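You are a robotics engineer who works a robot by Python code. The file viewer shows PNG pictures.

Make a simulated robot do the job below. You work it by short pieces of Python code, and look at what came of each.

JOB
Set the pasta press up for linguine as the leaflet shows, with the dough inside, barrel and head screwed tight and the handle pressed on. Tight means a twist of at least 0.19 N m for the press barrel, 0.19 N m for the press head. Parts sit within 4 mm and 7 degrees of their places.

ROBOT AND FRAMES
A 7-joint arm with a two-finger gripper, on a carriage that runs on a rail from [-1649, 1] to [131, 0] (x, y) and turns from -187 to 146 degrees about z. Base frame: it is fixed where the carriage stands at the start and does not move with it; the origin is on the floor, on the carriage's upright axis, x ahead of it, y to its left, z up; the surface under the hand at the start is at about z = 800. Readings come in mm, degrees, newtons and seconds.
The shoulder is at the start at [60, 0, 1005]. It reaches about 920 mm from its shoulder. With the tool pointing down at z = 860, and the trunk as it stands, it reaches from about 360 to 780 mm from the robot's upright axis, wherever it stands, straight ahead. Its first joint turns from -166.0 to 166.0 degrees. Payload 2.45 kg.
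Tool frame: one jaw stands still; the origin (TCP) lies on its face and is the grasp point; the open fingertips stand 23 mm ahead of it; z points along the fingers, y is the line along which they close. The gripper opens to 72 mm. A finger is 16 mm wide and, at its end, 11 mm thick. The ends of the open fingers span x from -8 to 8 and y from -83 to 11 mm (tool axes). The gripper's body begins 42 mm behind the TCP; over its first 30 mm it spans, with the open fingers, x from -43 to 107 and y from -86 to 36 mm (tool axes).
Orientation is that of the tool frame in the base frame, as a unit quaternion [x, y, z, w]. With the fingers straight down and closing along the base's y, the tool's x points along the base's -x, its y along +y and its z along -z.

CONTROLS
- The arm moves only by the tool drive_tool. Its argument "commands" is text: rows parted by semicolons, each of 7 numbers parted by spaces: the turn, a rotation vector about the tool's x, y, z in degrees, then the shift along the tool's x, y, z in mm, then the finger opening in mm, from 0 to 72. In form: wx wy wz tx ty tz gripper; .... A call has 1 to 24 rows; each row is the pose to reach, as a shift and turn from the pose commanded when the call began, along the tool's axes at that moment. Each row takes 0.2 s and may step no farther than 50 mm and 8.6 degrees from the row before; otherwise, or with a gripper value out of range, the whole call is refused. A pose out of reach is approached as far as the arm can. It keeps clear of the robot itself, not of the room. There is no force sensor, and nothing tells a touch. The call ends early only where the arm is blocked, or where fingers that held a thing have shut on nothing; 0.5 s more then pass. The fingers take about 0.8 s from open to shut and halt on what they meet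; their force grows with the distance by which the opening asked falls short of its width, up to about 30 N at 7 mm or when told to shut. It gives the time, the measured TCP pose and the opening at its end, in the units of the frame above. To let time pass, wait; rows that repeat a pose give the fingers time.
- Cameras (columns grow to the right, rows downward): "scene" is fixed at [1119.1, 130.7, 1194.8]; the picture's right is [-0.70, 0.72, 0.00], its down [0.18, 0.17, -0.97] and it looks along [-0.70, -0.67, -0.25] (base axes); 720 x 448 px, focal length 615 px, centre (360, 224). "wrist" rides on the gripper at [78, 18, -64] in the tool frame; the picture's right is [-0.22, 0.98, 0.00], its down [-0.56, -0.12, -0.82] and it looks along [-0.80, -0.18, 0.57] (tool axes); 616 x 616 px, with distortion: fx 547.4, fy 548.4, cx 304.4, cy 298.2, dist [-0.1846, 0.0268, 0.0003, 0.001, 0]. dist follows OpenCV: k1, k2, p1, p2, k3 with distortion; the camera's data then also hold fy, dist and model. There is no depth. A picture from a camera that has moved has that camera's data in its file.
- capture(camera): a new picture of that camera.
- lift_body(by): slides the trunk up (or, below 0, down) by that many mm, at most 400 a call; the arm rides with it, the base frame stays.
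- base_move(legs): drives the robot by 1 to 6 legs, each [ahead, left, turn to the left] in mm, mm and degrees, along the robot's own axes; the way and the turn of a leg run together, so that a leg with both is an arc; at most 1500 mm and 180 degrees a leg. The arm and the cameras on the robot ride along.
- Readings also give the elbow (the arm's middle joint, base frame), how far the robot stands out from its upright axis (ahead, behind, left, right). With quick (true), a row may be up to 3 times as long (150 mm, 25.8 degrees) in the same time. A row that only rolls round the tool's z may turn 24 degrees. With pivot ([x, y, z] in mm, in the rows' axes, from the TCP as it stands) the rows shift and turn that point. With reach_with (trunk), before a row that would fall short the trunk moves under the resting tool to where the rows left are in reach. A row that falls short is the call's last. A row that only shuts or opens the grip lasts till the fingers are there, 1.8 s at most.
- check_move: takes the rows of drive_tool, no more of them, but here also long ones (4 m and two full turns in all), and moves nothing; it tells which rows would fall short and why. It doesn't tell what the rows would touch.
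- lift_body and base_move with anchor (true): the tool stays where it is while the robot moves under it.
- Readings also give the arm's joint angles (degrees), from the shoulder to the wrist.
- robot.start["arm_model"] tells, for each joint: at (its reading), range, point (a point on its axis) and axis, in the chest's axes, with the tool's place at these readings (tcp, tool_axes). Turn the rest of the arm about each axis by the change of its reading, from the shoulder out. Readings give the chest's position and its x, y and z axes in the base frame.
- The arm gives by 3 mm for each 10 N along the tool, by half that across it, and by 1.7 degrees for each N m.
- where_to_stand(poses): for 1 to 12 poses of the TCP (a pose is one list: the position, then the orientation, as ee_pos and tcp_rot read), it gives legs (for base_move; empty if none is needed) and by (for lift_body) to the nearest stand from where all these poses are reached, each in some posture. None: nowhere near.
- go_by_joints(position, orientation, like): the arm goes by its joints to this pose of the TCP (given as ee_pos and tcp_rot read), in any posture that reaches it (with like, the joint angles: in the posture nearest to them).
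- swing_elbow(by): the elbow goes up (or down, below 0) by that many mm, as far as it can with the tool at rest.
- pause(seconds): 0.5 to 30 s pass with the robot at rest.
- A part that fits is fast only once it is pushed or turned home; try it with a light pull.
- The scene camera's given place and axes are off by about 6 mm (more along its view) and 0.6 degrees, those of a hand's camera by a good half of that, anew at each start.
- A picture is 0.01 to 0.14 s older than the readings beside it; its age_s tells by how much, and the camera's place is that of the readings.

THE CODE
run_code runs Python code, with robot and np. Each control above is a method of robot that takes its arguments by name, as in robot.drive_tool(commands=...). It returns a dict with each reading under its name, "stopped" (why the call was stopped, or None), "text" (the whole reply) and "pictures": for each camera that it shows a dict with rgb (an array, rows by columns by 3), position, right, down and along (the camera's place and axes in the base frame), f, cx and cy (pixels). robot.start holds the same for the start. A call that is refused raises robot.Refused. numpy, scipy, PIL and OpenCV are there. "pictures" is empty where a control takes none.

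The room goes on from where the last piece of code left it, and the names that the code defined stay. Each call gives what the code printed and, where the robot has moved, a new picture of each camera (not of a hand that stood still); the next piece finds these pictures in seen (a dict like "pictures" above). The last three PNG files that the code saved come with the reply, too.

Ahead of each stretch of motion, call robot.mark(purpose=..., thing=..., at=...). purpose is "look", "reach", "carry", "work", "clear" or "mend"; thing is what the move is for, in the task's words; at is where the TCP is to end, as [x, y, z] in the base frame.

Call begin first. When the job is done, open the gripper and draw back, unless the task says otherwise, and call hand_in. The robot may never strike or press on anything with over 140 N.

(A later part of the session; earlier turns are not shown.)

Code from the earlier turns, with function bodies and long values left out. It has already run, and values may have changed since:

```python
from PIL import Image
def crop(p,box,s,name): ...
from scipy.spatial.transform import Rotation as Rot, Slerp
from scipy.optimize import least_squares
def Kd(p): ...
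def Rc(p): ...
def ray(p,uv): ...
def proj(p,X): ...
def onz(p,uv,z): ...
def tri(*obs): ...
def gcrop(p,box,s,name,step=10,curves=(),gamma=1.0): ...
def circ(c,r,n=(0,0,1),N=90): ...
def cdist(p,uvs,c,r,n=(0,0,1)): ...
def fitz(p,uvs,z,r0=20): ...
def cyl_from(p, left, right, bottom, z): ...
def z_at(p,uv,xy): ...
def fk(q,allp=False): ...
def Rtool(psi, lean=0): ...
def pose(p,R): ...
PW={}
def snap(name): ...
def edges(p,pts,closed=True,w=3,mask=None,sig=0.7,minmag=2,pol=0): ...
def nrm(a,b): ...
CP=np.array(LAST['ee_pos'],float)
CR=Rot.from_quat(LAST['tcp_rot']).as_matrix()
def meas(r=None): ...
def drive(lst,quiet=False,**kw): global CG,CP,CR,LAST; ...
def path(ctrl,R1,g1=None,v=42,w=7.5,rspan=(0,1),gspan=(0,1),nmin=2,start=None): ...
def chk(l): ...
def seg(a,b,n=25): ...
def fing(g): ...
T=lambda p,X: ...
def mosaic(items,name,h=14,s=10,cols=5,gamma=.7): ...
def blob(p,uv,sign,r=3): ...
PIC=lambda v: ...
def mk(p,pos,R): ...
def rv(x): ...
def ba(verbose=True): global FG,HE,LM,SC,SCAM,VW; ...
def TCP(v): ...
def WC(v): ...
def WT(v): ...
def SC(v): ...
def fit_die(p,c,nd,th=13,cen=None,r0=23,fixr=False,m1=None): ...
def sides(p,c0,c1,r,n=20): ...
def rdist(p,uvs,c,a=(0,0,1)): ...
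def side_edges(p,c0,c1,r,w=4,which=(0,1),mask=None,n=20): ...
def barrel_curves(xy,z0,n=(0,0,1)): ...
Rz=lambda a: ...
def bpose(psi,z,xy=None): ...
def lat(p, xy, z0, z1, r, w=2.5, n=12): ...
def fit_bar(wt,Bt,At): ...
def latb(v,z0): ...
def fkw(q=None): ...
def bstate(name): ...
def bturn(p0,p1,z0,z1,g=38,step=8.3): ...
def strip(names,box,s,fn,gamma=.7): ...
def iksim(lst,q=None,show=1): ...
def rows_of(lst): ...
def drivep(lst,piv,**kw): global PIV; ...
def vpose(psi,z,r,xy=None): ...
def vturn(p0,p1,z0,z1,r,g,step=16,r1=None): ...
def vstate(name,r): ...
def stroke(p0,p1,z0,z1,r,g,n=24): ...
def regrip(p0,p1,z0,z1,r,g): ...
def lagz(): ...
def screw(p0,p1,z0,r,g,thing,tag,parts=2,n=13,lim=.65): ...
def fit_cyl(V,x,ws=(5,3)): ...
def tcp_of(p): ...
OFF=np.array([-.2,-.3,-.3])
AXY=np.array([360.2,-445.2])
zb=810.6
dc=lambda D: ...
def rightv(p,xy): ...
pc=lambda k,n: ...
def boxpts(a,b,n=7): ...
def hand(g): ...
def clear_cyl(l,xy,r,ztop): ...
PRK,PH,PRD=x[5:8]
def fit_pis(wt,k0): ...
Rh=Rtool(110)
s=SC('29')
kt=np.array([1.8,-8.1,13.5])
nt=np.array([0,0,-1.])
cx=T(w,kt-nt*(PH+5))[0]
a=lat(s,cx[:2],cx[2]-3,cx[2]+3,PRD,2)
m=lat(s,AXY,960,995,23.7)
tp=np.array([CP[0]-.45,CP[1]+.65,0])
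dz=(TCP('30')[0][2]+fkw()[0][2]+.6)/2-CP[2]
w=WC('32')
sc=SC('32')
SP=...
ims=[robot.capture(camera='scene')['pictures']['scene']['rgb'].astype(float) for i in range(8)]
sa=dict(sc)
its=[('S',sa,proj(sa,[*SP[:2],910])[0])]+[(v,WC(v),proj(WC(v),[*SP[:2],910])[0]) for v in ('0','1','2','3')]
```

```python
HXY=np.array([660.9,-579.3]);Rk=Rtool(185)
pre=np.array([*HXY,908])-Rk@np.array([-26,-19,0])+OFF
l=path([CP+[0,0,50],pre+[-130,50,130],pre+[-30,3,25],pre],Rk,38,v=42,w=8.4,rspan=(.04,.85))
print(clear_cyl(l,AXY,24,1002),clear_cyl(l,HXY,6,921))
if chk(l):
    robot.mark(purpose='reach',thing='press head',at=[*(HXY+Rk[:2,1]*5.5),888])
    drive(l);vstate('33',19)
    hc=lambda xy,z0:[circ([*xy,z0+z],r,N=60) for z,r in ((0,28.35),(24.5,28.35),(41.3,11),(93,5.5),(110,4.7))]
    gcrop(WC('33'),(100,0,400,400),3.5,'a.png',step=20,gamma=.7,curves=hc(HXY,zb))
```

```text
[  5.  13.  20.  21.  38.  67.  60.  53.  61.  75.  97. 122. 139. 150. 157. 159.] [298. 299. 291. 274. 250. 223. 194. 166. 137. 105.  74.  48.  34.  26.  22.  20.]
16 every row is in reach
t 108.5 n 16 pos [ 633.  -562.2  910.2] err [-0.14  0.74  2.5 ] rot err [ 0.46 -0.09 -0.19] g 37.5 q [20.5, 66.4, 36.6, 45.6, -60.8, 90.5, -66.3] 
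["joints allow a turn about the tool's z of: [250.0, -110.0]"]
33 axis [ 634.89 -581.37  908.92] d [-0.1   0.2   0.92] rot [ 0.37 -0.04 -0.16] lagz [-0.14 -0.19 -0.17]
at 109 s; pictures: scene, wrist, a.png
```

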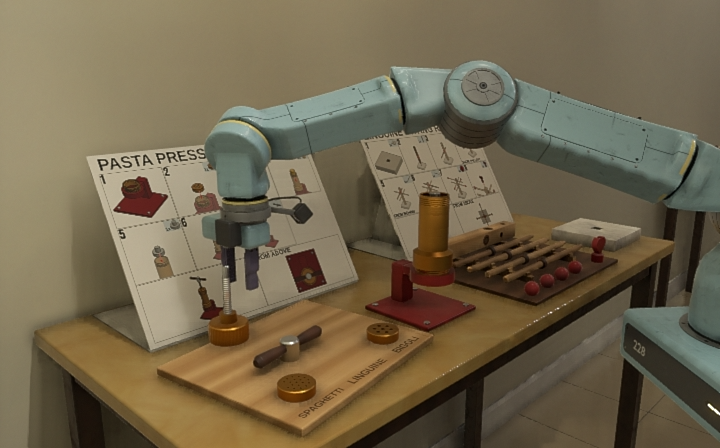

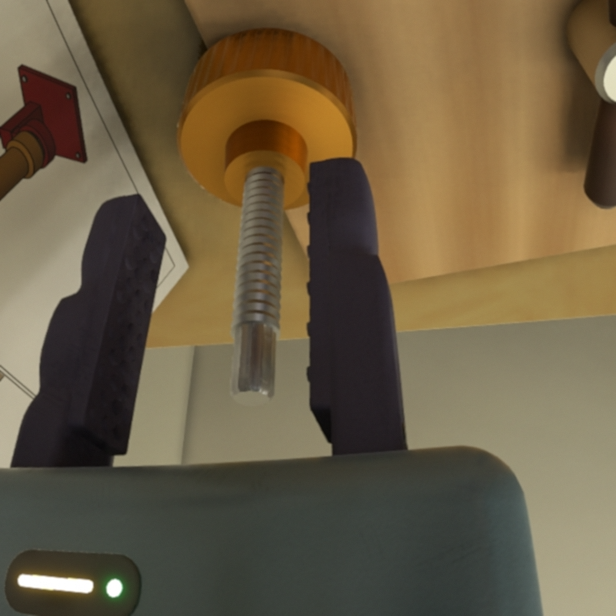

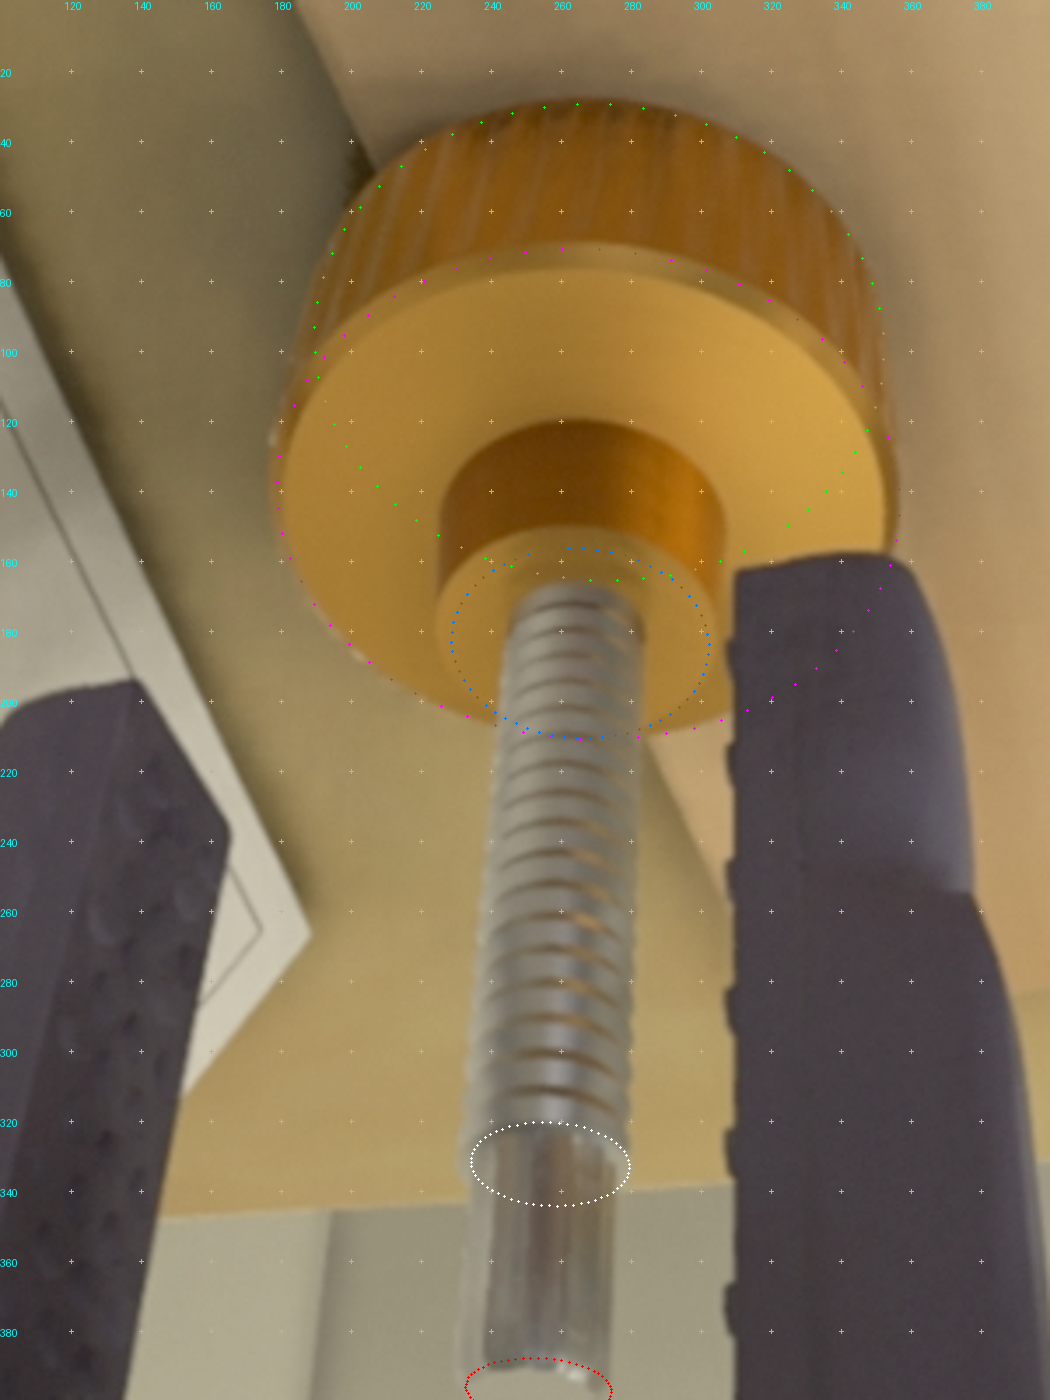

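```python
def avgw(n=8): return np.mean([robot.capture(camera='wrist')['pictures']['wrist']['rgb'].astype(float) for i in range(n)],0)
def enh(a,box,s,fn):
    c=a[box[1]:box[3],box[0]:box[2]];lo,hi=np.percentile(c,[1,99]);c=np.clip((c-lo)/(hi-lo),0,1)*255
    Image.fromarray(c.astype(np.uint8)).resize((c.shape[1]*s,c.shape[0]*s),Image.BICUBIC).save(fn)
A=avgw();enh(A,(215,305,295,420),11,'a.png')
w=WC('33')
x=np.array([*HXY,28.35])
for ww in (4,2):
    e=edges(w,circ([*x[:2],zb+23.7],x[2]),w=ww,mask=lambda u,m:(u[1]<150 or (u[0]<235)) );x,res=fitz(w,e,zb+23.7,28);print(x,res)
print(fit_cyl([(SC('32'),815,833,None),(w,815,832,None),(WC('3'),815,833,lambda u,m:u[0]>420)],[*HXY,28.4]))
print(w['tp']-CP, fkw()[0]-CP)
```

```text
[ 661.04 -579.23   28.47] 3.5040291681719262
[ 660.95 -579.4    28.49] 2.2831524918344552
[ 661.42 -579.     27.69] [40, 33, 20] [28.43, 27.59, 27.67] 0.4081378328681395
[ 661.42 -579.     27.69]
[-0.55  0.66  1.08] [0.64 0.6  0.27]
at 109 s; pictures: a.png
```

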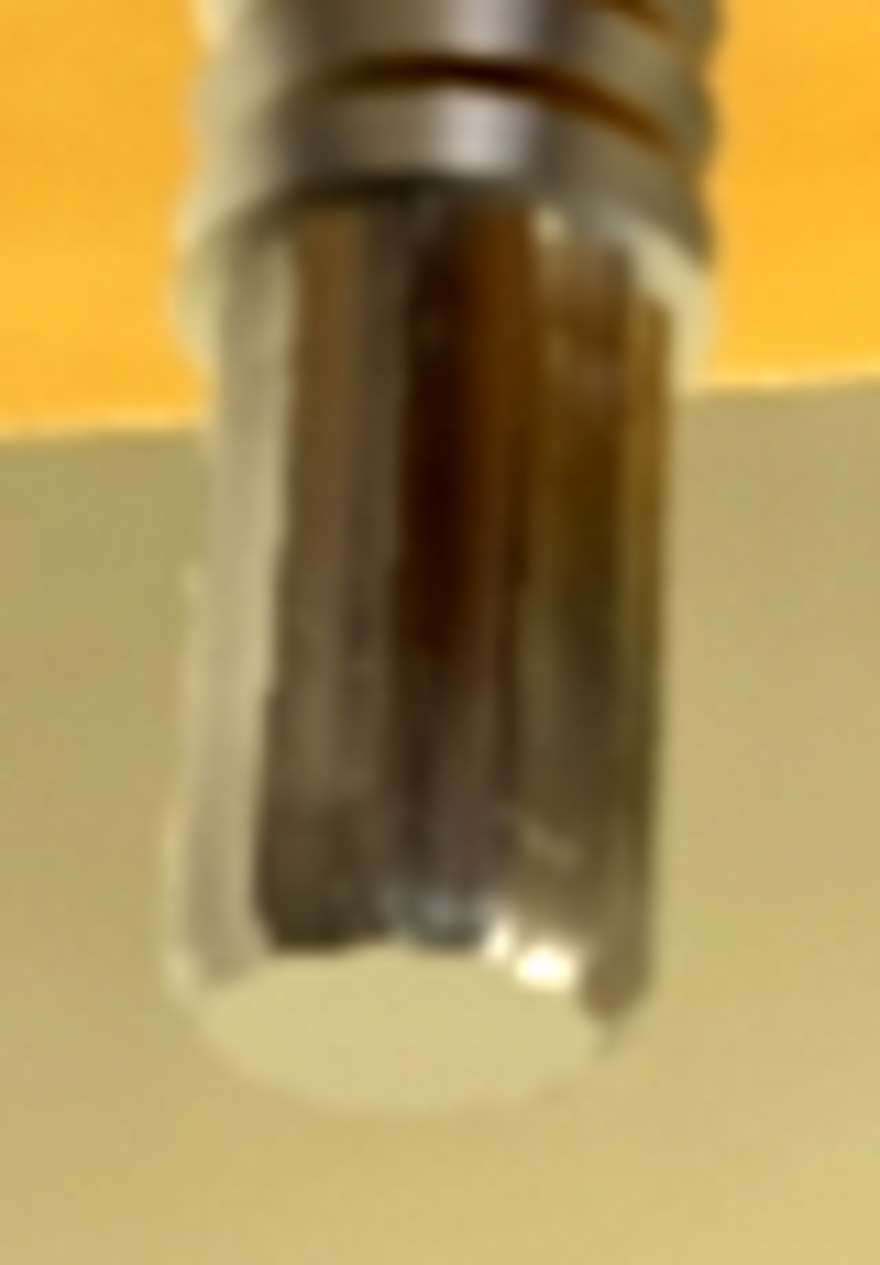

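```python
HXY=np.array([660.95,-579.3]);err=np.array([-.2,.6,.9])
gp=np.array([*HXY,888.])+Rk[:,1]*5.5-err;xk,yk=Rk[:,0],Rk[:,1]
l=[(gp+xk*20+yk*12+[0,0,16],Rk,36),(gp+xk*8+yk*9+[0,0,6],Rk,32),(gp+xk*1+yk*4+[0,0,1],Rk,28),(gp,Rk,24),(gp,Rk,19),(gp,Rk,0)]
if chk(l):
    drive(l);vstate('34',5.5)
    gcrop(WC('34'),(130,0,430,470),3,'a.png',step=20,gamma=.7,curves=hc(HXY,zb))
```

```text
6 every row is in reach
t 110.6 n 6 pos [ 660.8 -573.   887.8] err [0.13 1.42 0.7 ] rot err [ 0.23 -0.1  -0.19] g 11.1 q [14.7, 74.0, 33.8, 29.3, -62.4, 97.8, -73.6] 
["joints allow a turn about the tool's z of: [250.0, -100.0]"]
34 axis [ 660.58 -578.41  887.41] d [-0.77  1.19  0.01] rot [ 0.24 -0.04 -0.17] lagz [-0.16 -0.19 -0.16]
at 111 s; pictures: scene, wrist, a.png
```

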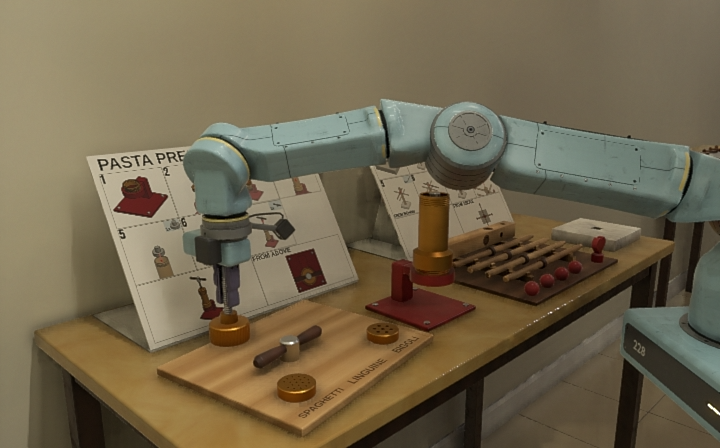

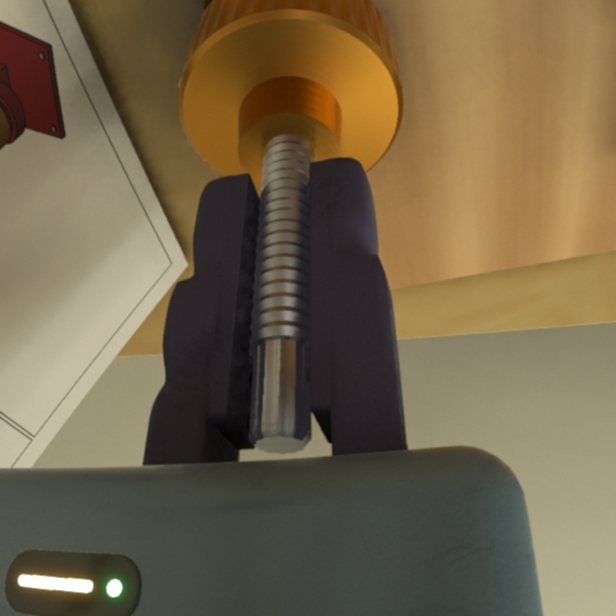

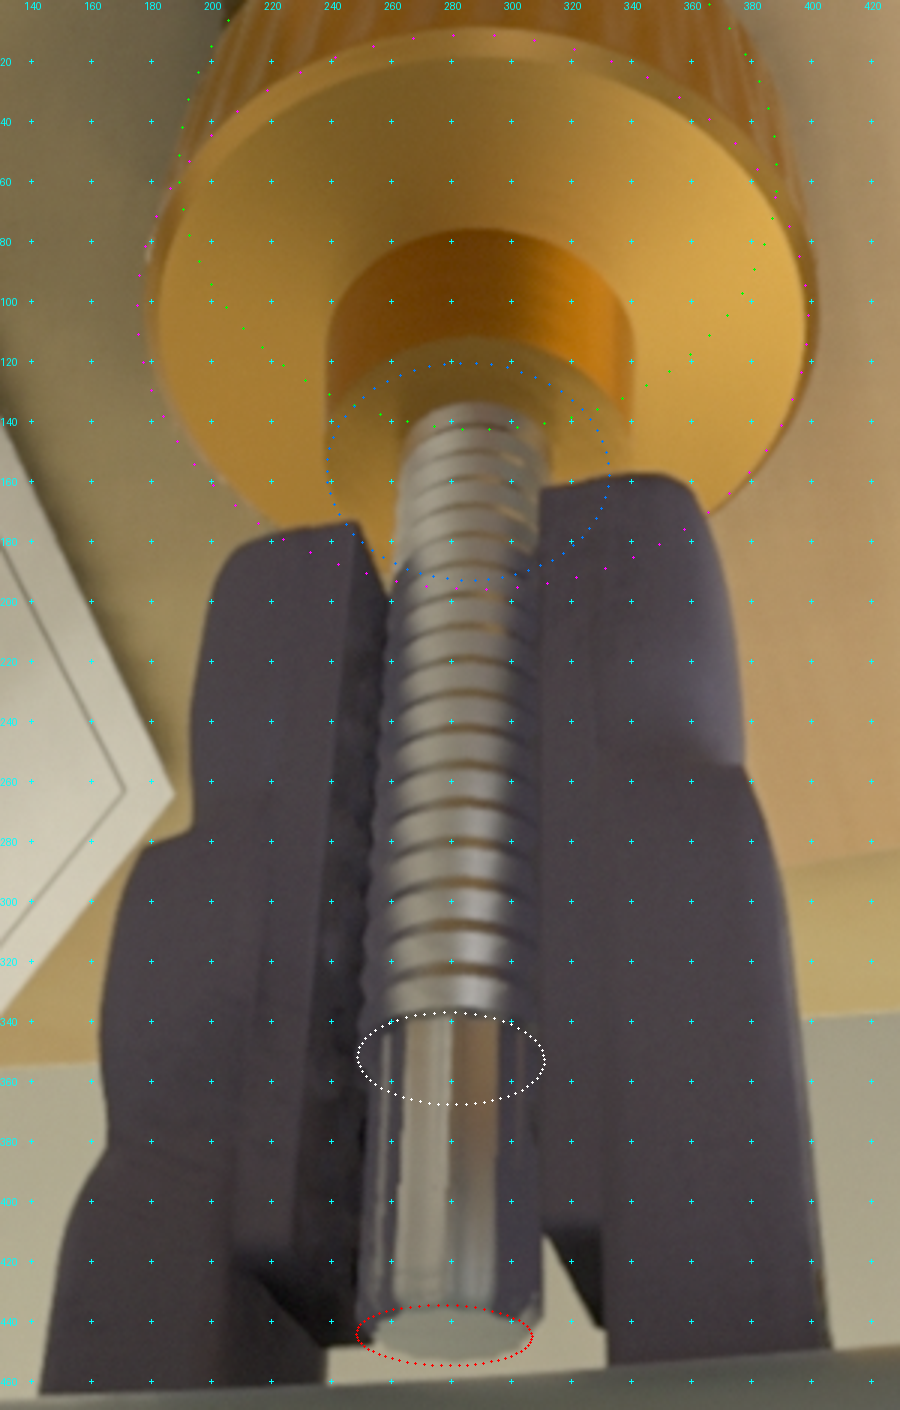

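```python
def fit_cap(wt,x0):
    x=np.array(x0,float)
    for ww in (5,3):
        e=edges(wt,circ(x-[0,0,23.7],28.45,N=140),w=ww,mask=lambda u,m:40<u[1]<150,pol=0)
        e2=edges(wt,circ(x-[0,0,25.2],12.3,N=80),w=ww,mask=lambda u,m:m[1]<-.5,pol=1)
        s=least_squares(lambda x:np.r_[cdist(wt,e,x-[0,0,23.7],28.45),.3*cdist(wt,e2,x-[0,0,25.2],12.3)],x,loss='soft_l1',f_scale=.4);x=s.x
    print('cap base in tool',x,s.fun.std());return x
t,R=TCP('34');Ht0=R.T@([*HXY,zb]-t);print(Ht0,np.degrees(R.T@[0,0,1]))
Ht=fit_cap(WT('34'),Ht0+[0,.7,0])
Ht=np.array([(Ht[0]+Ht0[0])/2,Ht[1],Ht0[2]])
Rh=Rtool(282);hp=np.array([*AXY,1011])-Rh@Ht+OFF
l=path([CP+[-6,8,60],CP+[-70,45,190],hp+[90,-30,50],hp+[0,0,50],hp],Rh,v=36,w=8.4,rspan=(.1,.96))
print([(int((p+R@Ht)[2]),int(np.linalg.norm((p+R@Ht)[:2]-AXY))) for p,R,g in l])
if chk(l):
    robot.mark(purpose='carry',thing='press head',at=[hp[0],hp[1],1073])
    drive(l);vstate('35',5.3);fit_cap(WT('35'),Ht)
    s=SC('35');print(lat(s,AXY,1015,1032,28.4),lat(s,AXY,960,995,23.7))
    gcrop(s,(400,120,470,215),11,'b.png',gamma=.8,curves=hc(AXY,1011)[:3])
```

```text
[-0.55 -6.66 76.36] [ -0.03   0.28 -57.3 ]
cap base in tool [-1.42 -6.46 77.79] 0.9725985954971622
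[(813, 330), (821, 328), (834, 325), (851, 317), (872, 307), (897, 291), (922, 271), (945, 249), (966, 225), (985, 199), (1001, 172), (1016, 143), (1028, 113), (1036, 81), (1040, 52), (1038, 27), (1031, 10), (1021, 1), (1013, 0), (1010, 0)]
20 every row is in reach
t 114.9 n 20 pos [ 355.6 -447.8 1088.8] err [1.71 0.01 1.74] rot err [ 0.11 -0.23 -0.14] g 11.1 q [75.4, 28.4, 69.1, 103.0, -51.4, 81.0, -163.0] 
["joints allow a turn about the tool's z of: [360.0, -20.0]"]
35 axis [ 360.02 -446.14 1087.79] d [0.74 0.27 0.43] rot [ 0.06 -0.3  -0.12] lagz [-0.1  -0.14 -0.12]
cap base in tool [-1.73 -6.65 78.06] 1.208305716884927
[-29.33  27.4   -0.96] [-24.01  23.16  -0.43]
at 115 s; pictures: scene, wrist, b.png
```

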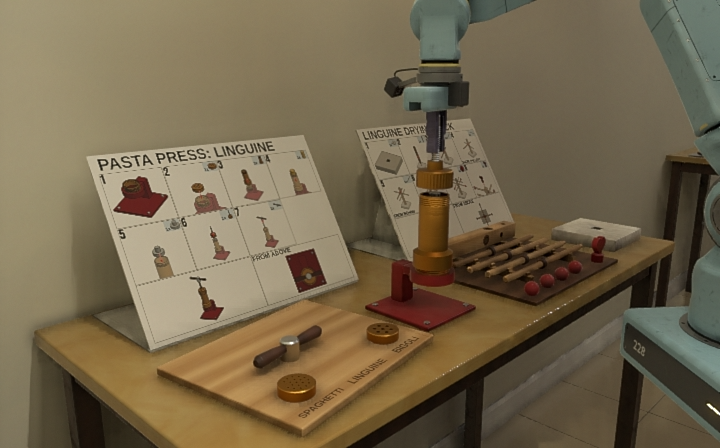

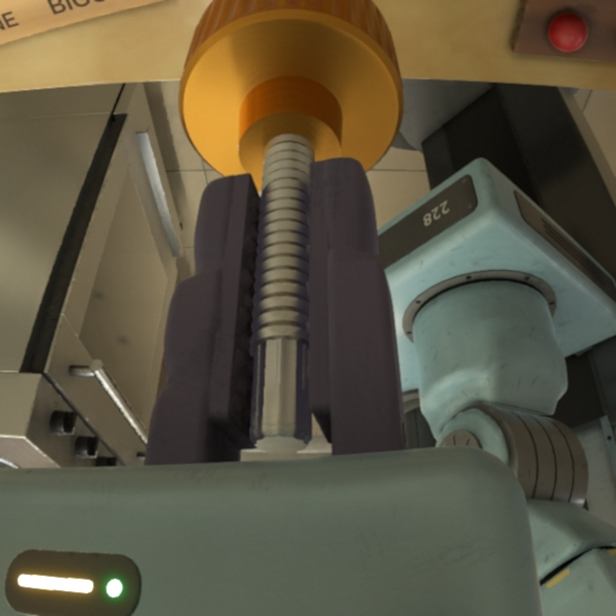

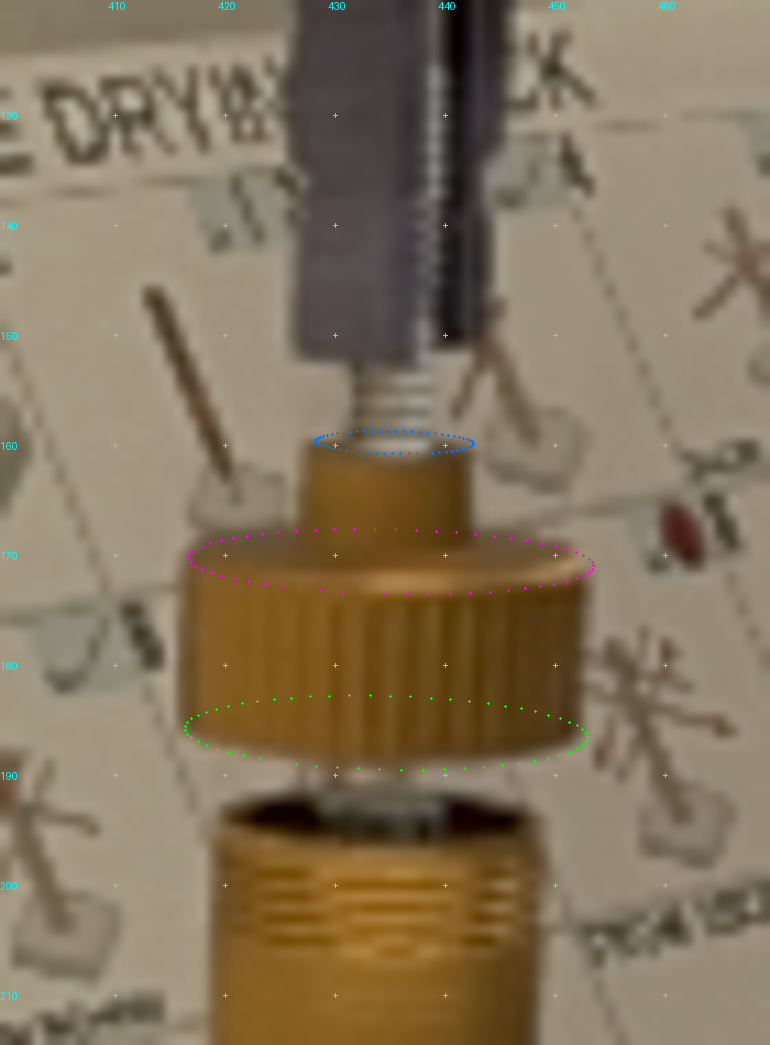

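```python
HP=np.array([-.6,-5.7,0]);HZ=76.4
def hpose(psi,zbase,xy,piv=None):
    R=Rtool(psi);return np.array([*xy,zbase+HZ-.4])-R@(HP if piv is None else piv),R
def hstate(name):
    snap(name);t,R=tcp_of(PW[name]);t3,R3=fkw()
    b=(t+R@HP+t3+R3@HP+[0,0,.6])/2;c=CP+CR@HP
    es=[Rot.from_matrix(x@CR.T).as_rotvec(degrees=True) for x in (R,R,R3)]
    print(name,'axis',b[:2],'base z',round(b[2]-HZ,2),'d',b-c,'rot',np.mean(es,0))
CX=np.array([359.9,-445.2])
drive([(*hpose(282,z,CX),0) for z in (1007,1002,998.5,996,994,993,993)]);hstate('36')
s=SC('36');print(lat(s,AXY,1000,1017,28.4),lat(s,AXY,960,990,23.7));fit_cap(WT('36'),Ht)
strip(['35','36'],(405,120,465,215),11,'a.png')
```

```text
t 116.4 n 7 pos [ 355.2 -445.8 1070.1] err [0.75 1.17 1.1 ] rot err [ 0.02 -0.16 -0.07] g 11.1 q [74.4, 29.5, 68.0, 104.8, -52.0, 78.4, -160.7] 
["joints allow a turn about the tool's z of: [360.0, -20.0]"]
36 axis [ 360.33 -444.66] base z 993.45 d [0.43 0.54 0.85] rot [ 0.05 -0.08 -0.05]
[-29.18  27.78  -0.7 ] [-23.94  23.16  -0.39]
cap base in tool [-1.87 -6.61 78.25] 1.16756651623647
at 116 s; pictures: scene, wrist, a.png
```

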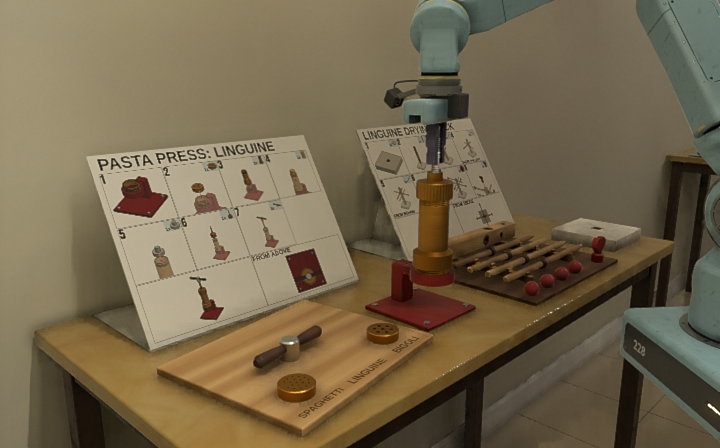

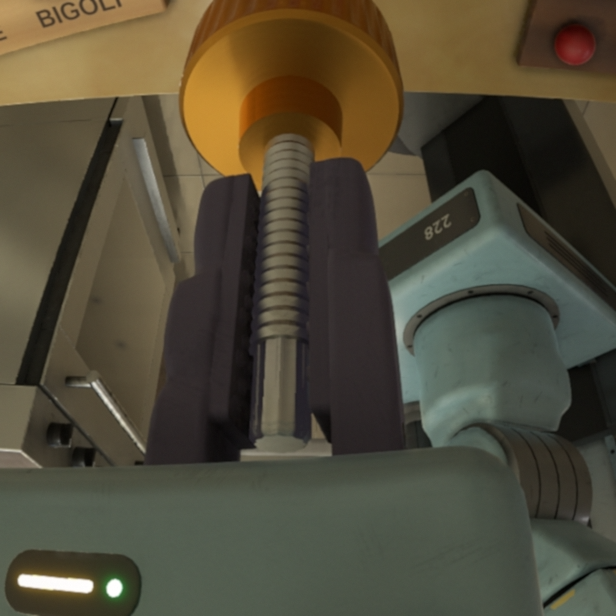

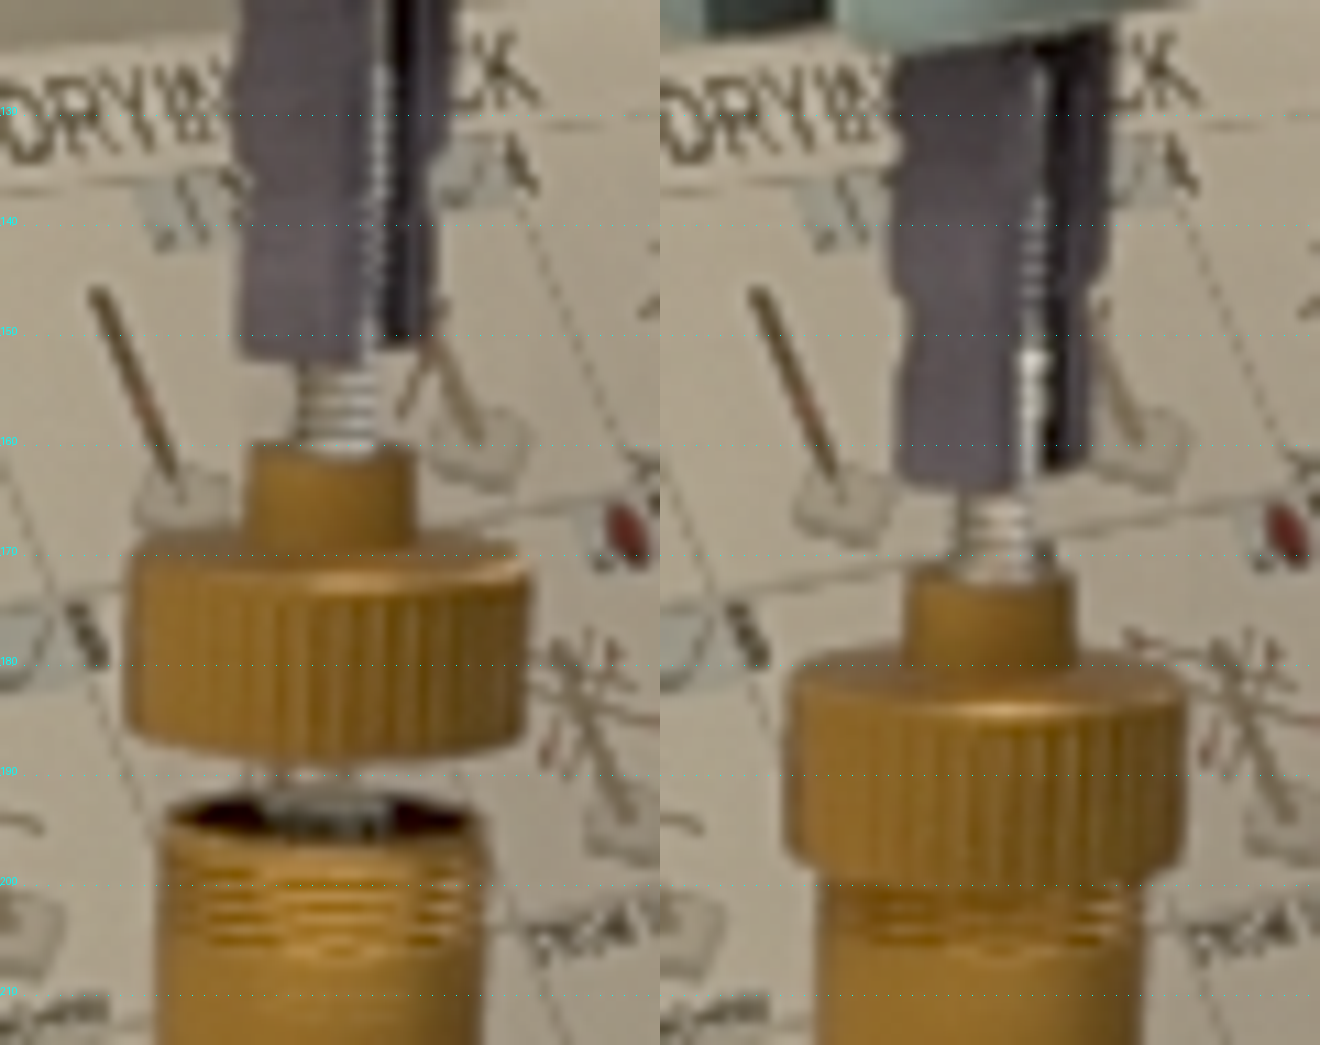

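```python
CX=np.array([360.1,-445.3])
drive([(*hpose(282,z,CX),0) for z in (991,989)]);hstate('37')
strip(['36','37'],(405,140,465,215),11,'a.png')
```

```text
t 117.0 n 2 pos [ 355.2 -445.8 1070. ] err [0.55 1.27 5.  ] rot err [ 0.02 -0.16 -0.07] g 11.1 q [74.4, 29.5, 67.9, 104.8, -52.0, 78.4, -160.6] 
["joints allow a turn about the tool's z of: [360.0, -20.0]"]
37 axis [ 360.05 -444.8 ] base z 993.27 d [-0.05  0.5   4.67] rot [ 0.05 -0.06 -0.11]
at 117 s; pictures: scene, wrist, a.png
```

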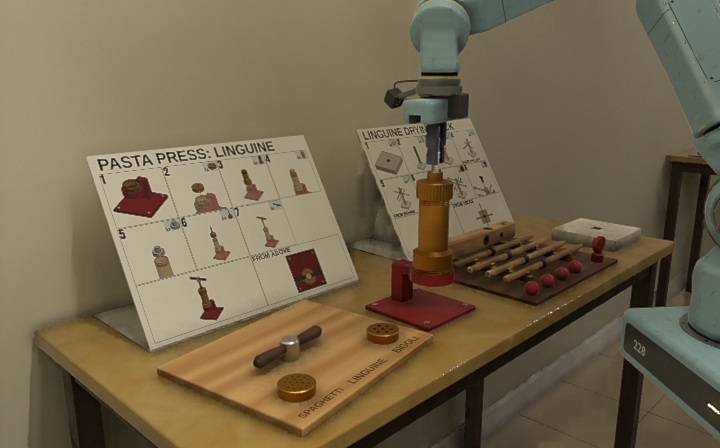

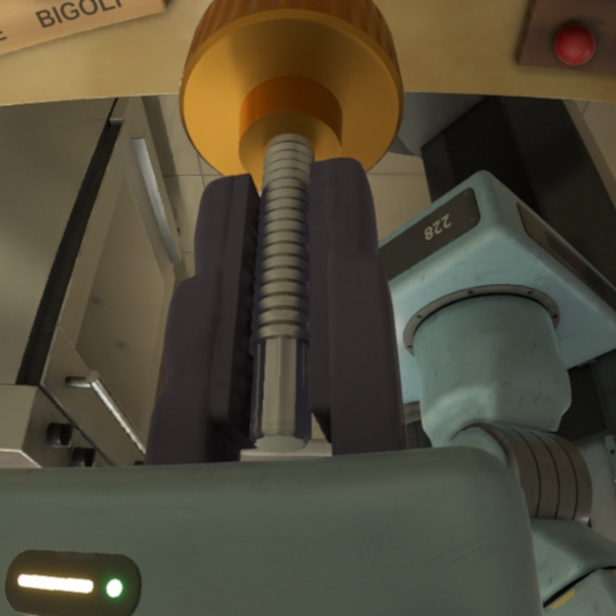

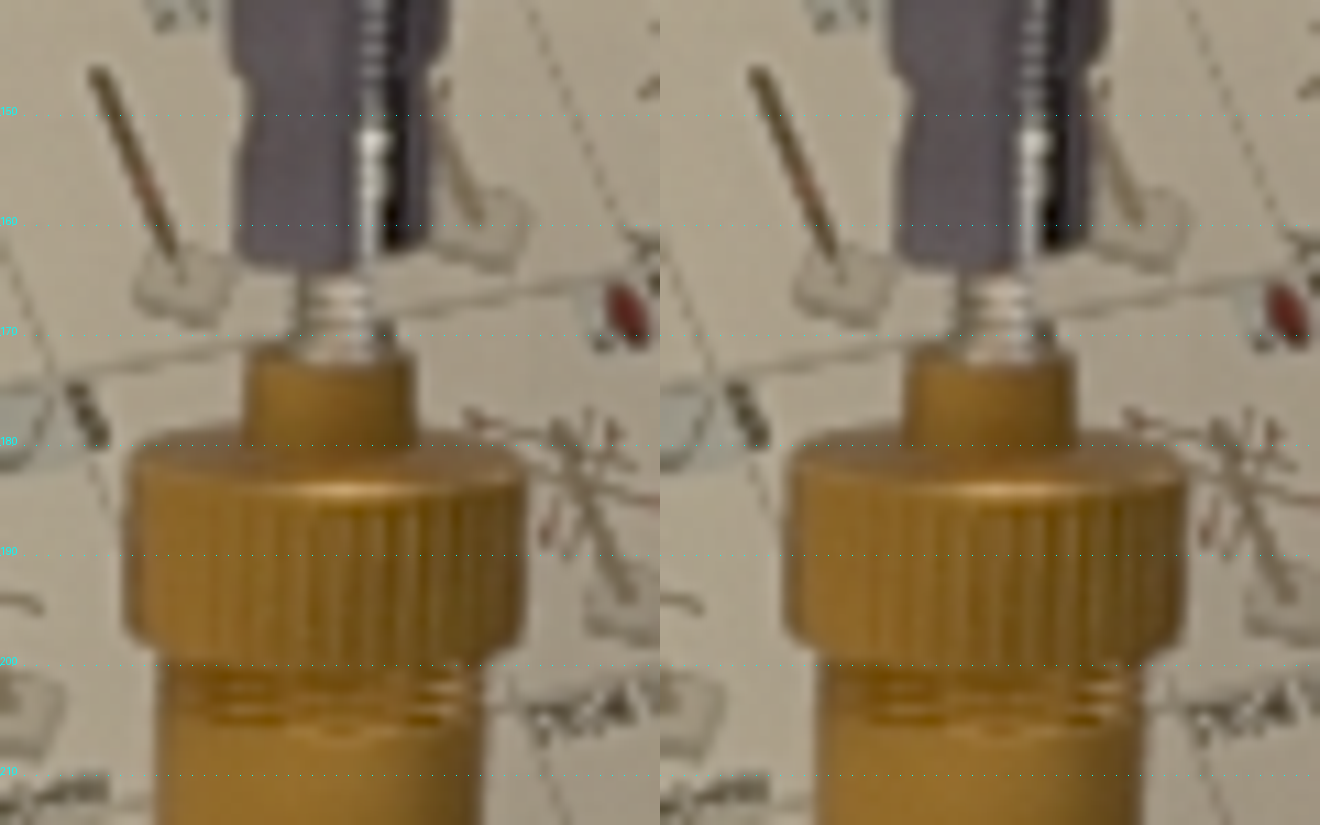

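```python
def hstroke(p0,p1,z0,z1,n):
    w=np.ones(n);w[0]=w[-1]=.55;s=np.cumsum(w)/w.sum()
    return [(*hpose(p0+(p1-p0)*u,z0+(z1-z0)*u,CX),0) for u in s]
l=hstroke(282,-52,991.2,988.5,24)
if chk(l):
    robot.mark(purpose='work',thing='press head',at=list(l[-1][0]))
    drivep(l,HP,quick=True);hstate('38');fit_cap(WT('38'),Ht)
    strip(['37','38'],(405,140,465,215),11,'a.png')
def wstrip(names,box,s,fn):
    ims=[Image.fromarray((255*(PW[n]['rgb']/255.)**.8).astype(np.uint8)).crop(box).resize((int((box[2]-box[0])*s),int((box[3]-box[1])*s)),Image.BICUBIC) for n in names]
    M=Image.new('RGB',(sum(i.width for i in ims),ims[0].height))
    for i,im in enumerate(ims):M.paste(im,(i*im.width,0))
    M.save(fn)
wstrip(['37','38'],(170,0,410,470),2.5,'b.png')
```

```text
24 every row is in reach
t 122.2 n 24 pos [ 356.7 -449.2 1067.4] err [0.72 0.08 2.9 ] rot err [0.   0.   0.05] g 11.1 q [27.5, 16.5, 2.2, 104.6, -19.8, 69.3, 147.7] 
["joints allow a turn about the tool's z of: [30.0, -350.0]"]
38 axis [ 360.16 -444.99] base z 990.49 d [0.06 0.31 2.39] rot [0.03 0.03 0.01]
cap base in tool [-1.75 -6.64 77.99] 0.9954741472121401
at 122 s; pictures: scene, wrist, a.png, b.png
```

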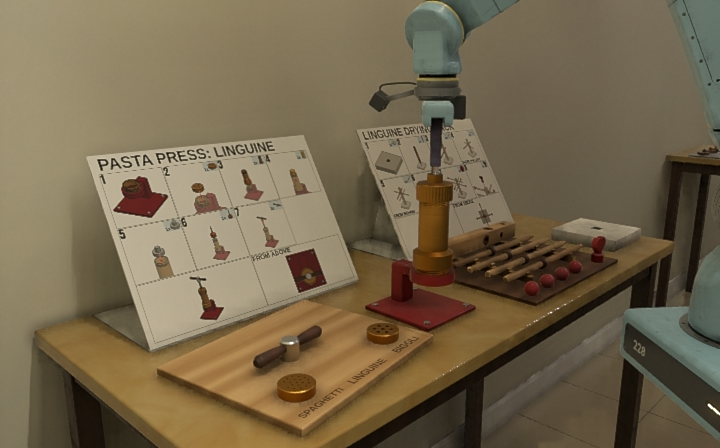

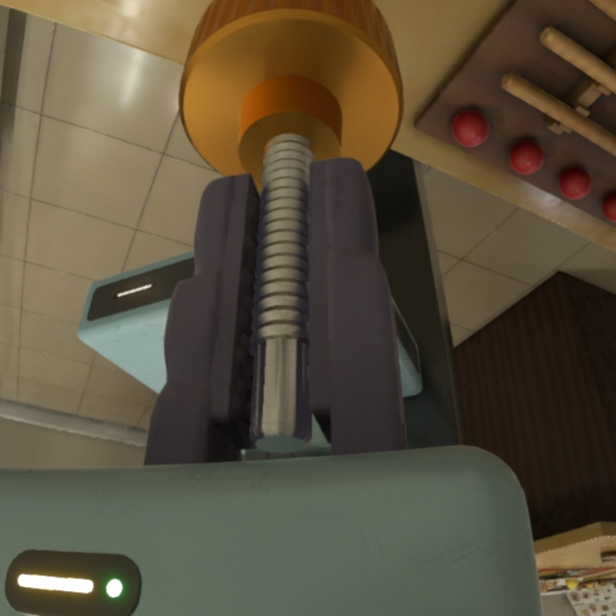

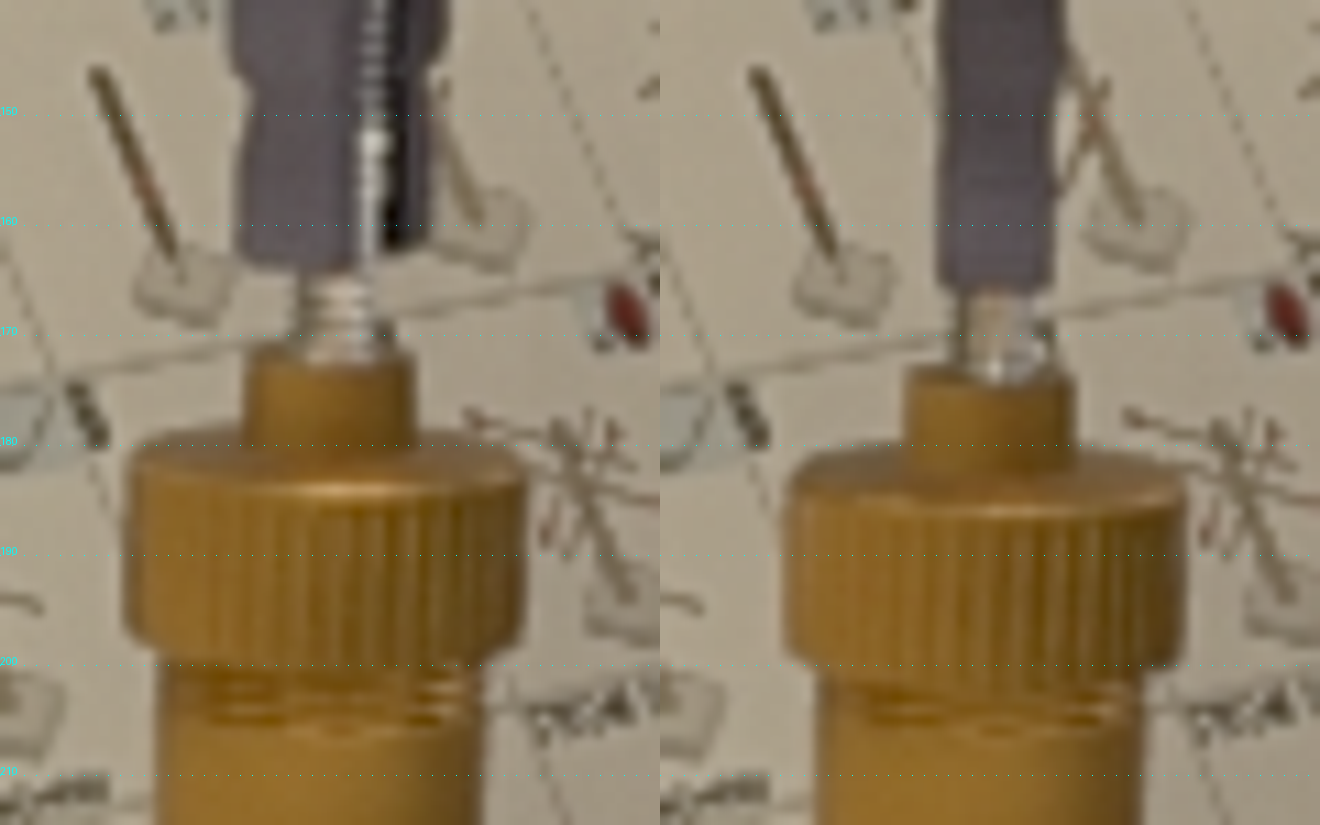

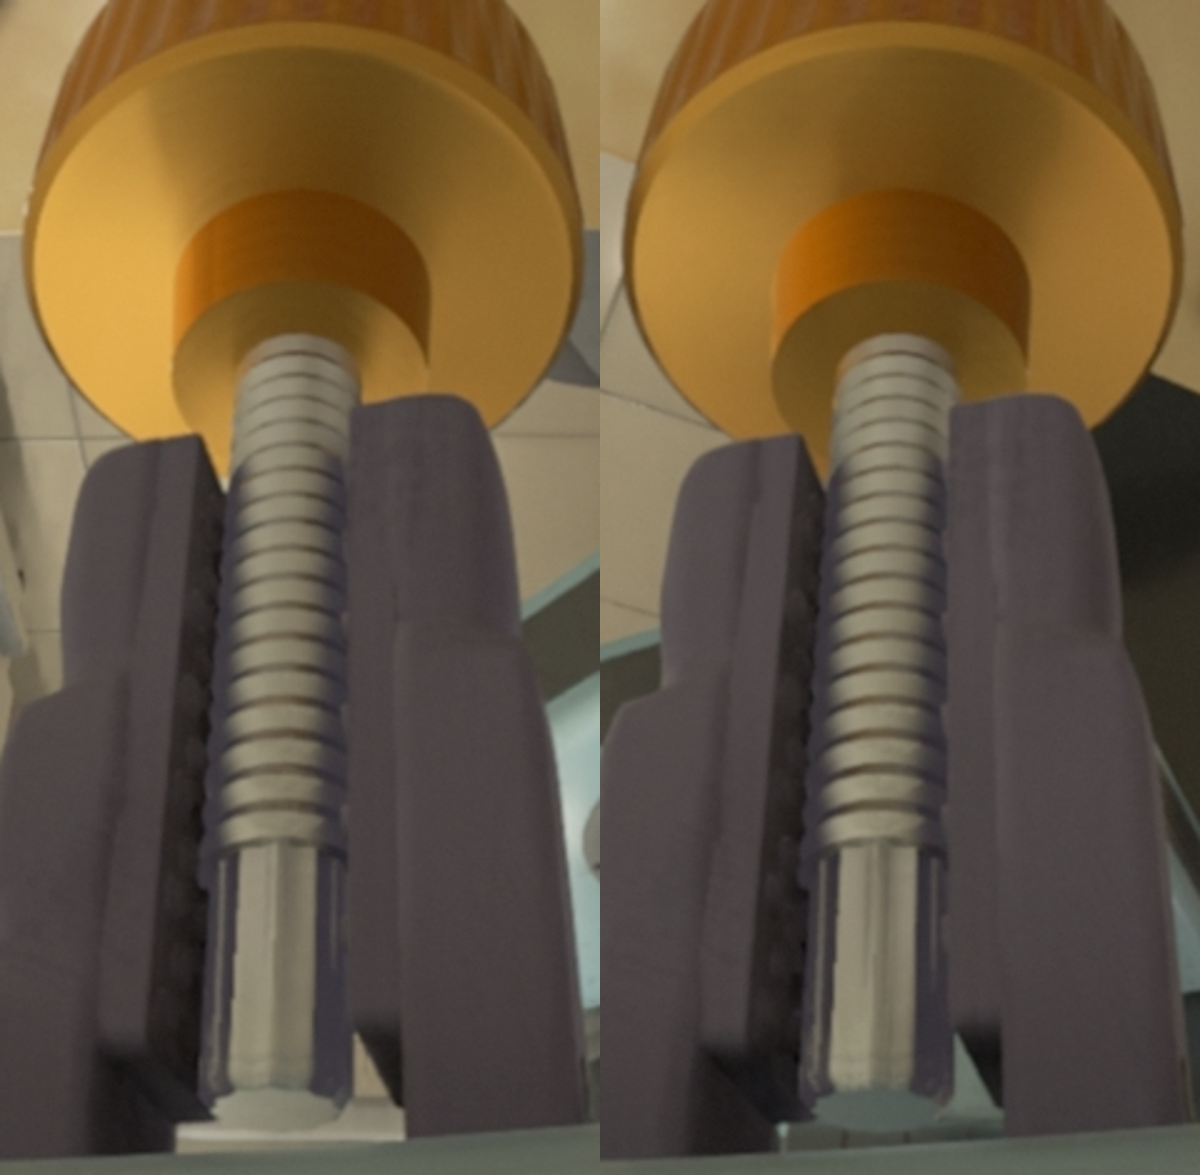

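```python
def hregrip(p0,p1,z0,z1):
    pv=lambda r:np.array([-.3,-r,0])
    l=[(CP,CR,22),(*hpose(p0+5,z0,CX,pv(11)),26)]
    n=int(np.ceil((p1-p0-11)/21));l+=[(*hpose(p0+5+(p1-p0-11)*i/n,z0+(z1-z0)*i/n,CX,pv(13)),26) for i in range(1,n+1)]
    l+=[(*hpose(p1,z1,CX,pv(7)),21),(*hpose(p1,z1,CX),17),(*hpose(p1,z1,CX),0)]
    robot.mark(purpose='reach',thing='press head',at=list(l[-1][0]))
    drivep(l,[0,-13,0],quick=True,quiet=True)
HP=np.array([-.3,-5.6,0])
hregrip(-52,280,988.5,990.2);hstate('39')
l=hstroke(280,-52,989.8,987.0,24)
robot.mark(purpose='work',thing='press head',at=list(l[-1][0]))
drivep(hstroke(280,114,989.8,988.4,12),HP,quick=True,quiet=True);hstate('40a')
wstrip(['39','40a'],(170,0,410,470),2.5,'b.png');strip(['38','39','40a'],(405,140,465,215),9,'a.png')
```

```text
t 127.0 n 21 pos [ 354.2 -446.1 1066.5] err [-0.44  0.47  0.3 ] rot err [ 0.09 -0.07  0.23] g 11.1 q [74.1, 29.2, 67.2, 105.3, -51.4, 77.5, -159.0] 
39 axis [ 359.63 -444.59] base z 990.4 d [-0.47  0.71  0.6 ] rot [0.04 0.02 0.26]
t 129.8 n 12 pos [ 366.1 -443.8 1066.3] err [ 1.01 -1.05  1.9 ] rot err [-0.06 -0.1  -0.08] g 11.1 q [50.2, 18.7, 32.8, 105.1, -31.0, 69.8, -6.2] 
40a axis [ 360.67 -446.15] base z 989.05 d [ 0.57 -0.85  1.05] rot [-0.13 -0.01 -0.05]
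at 130 s; pictures: scene, wrist, b.png, a.png
```

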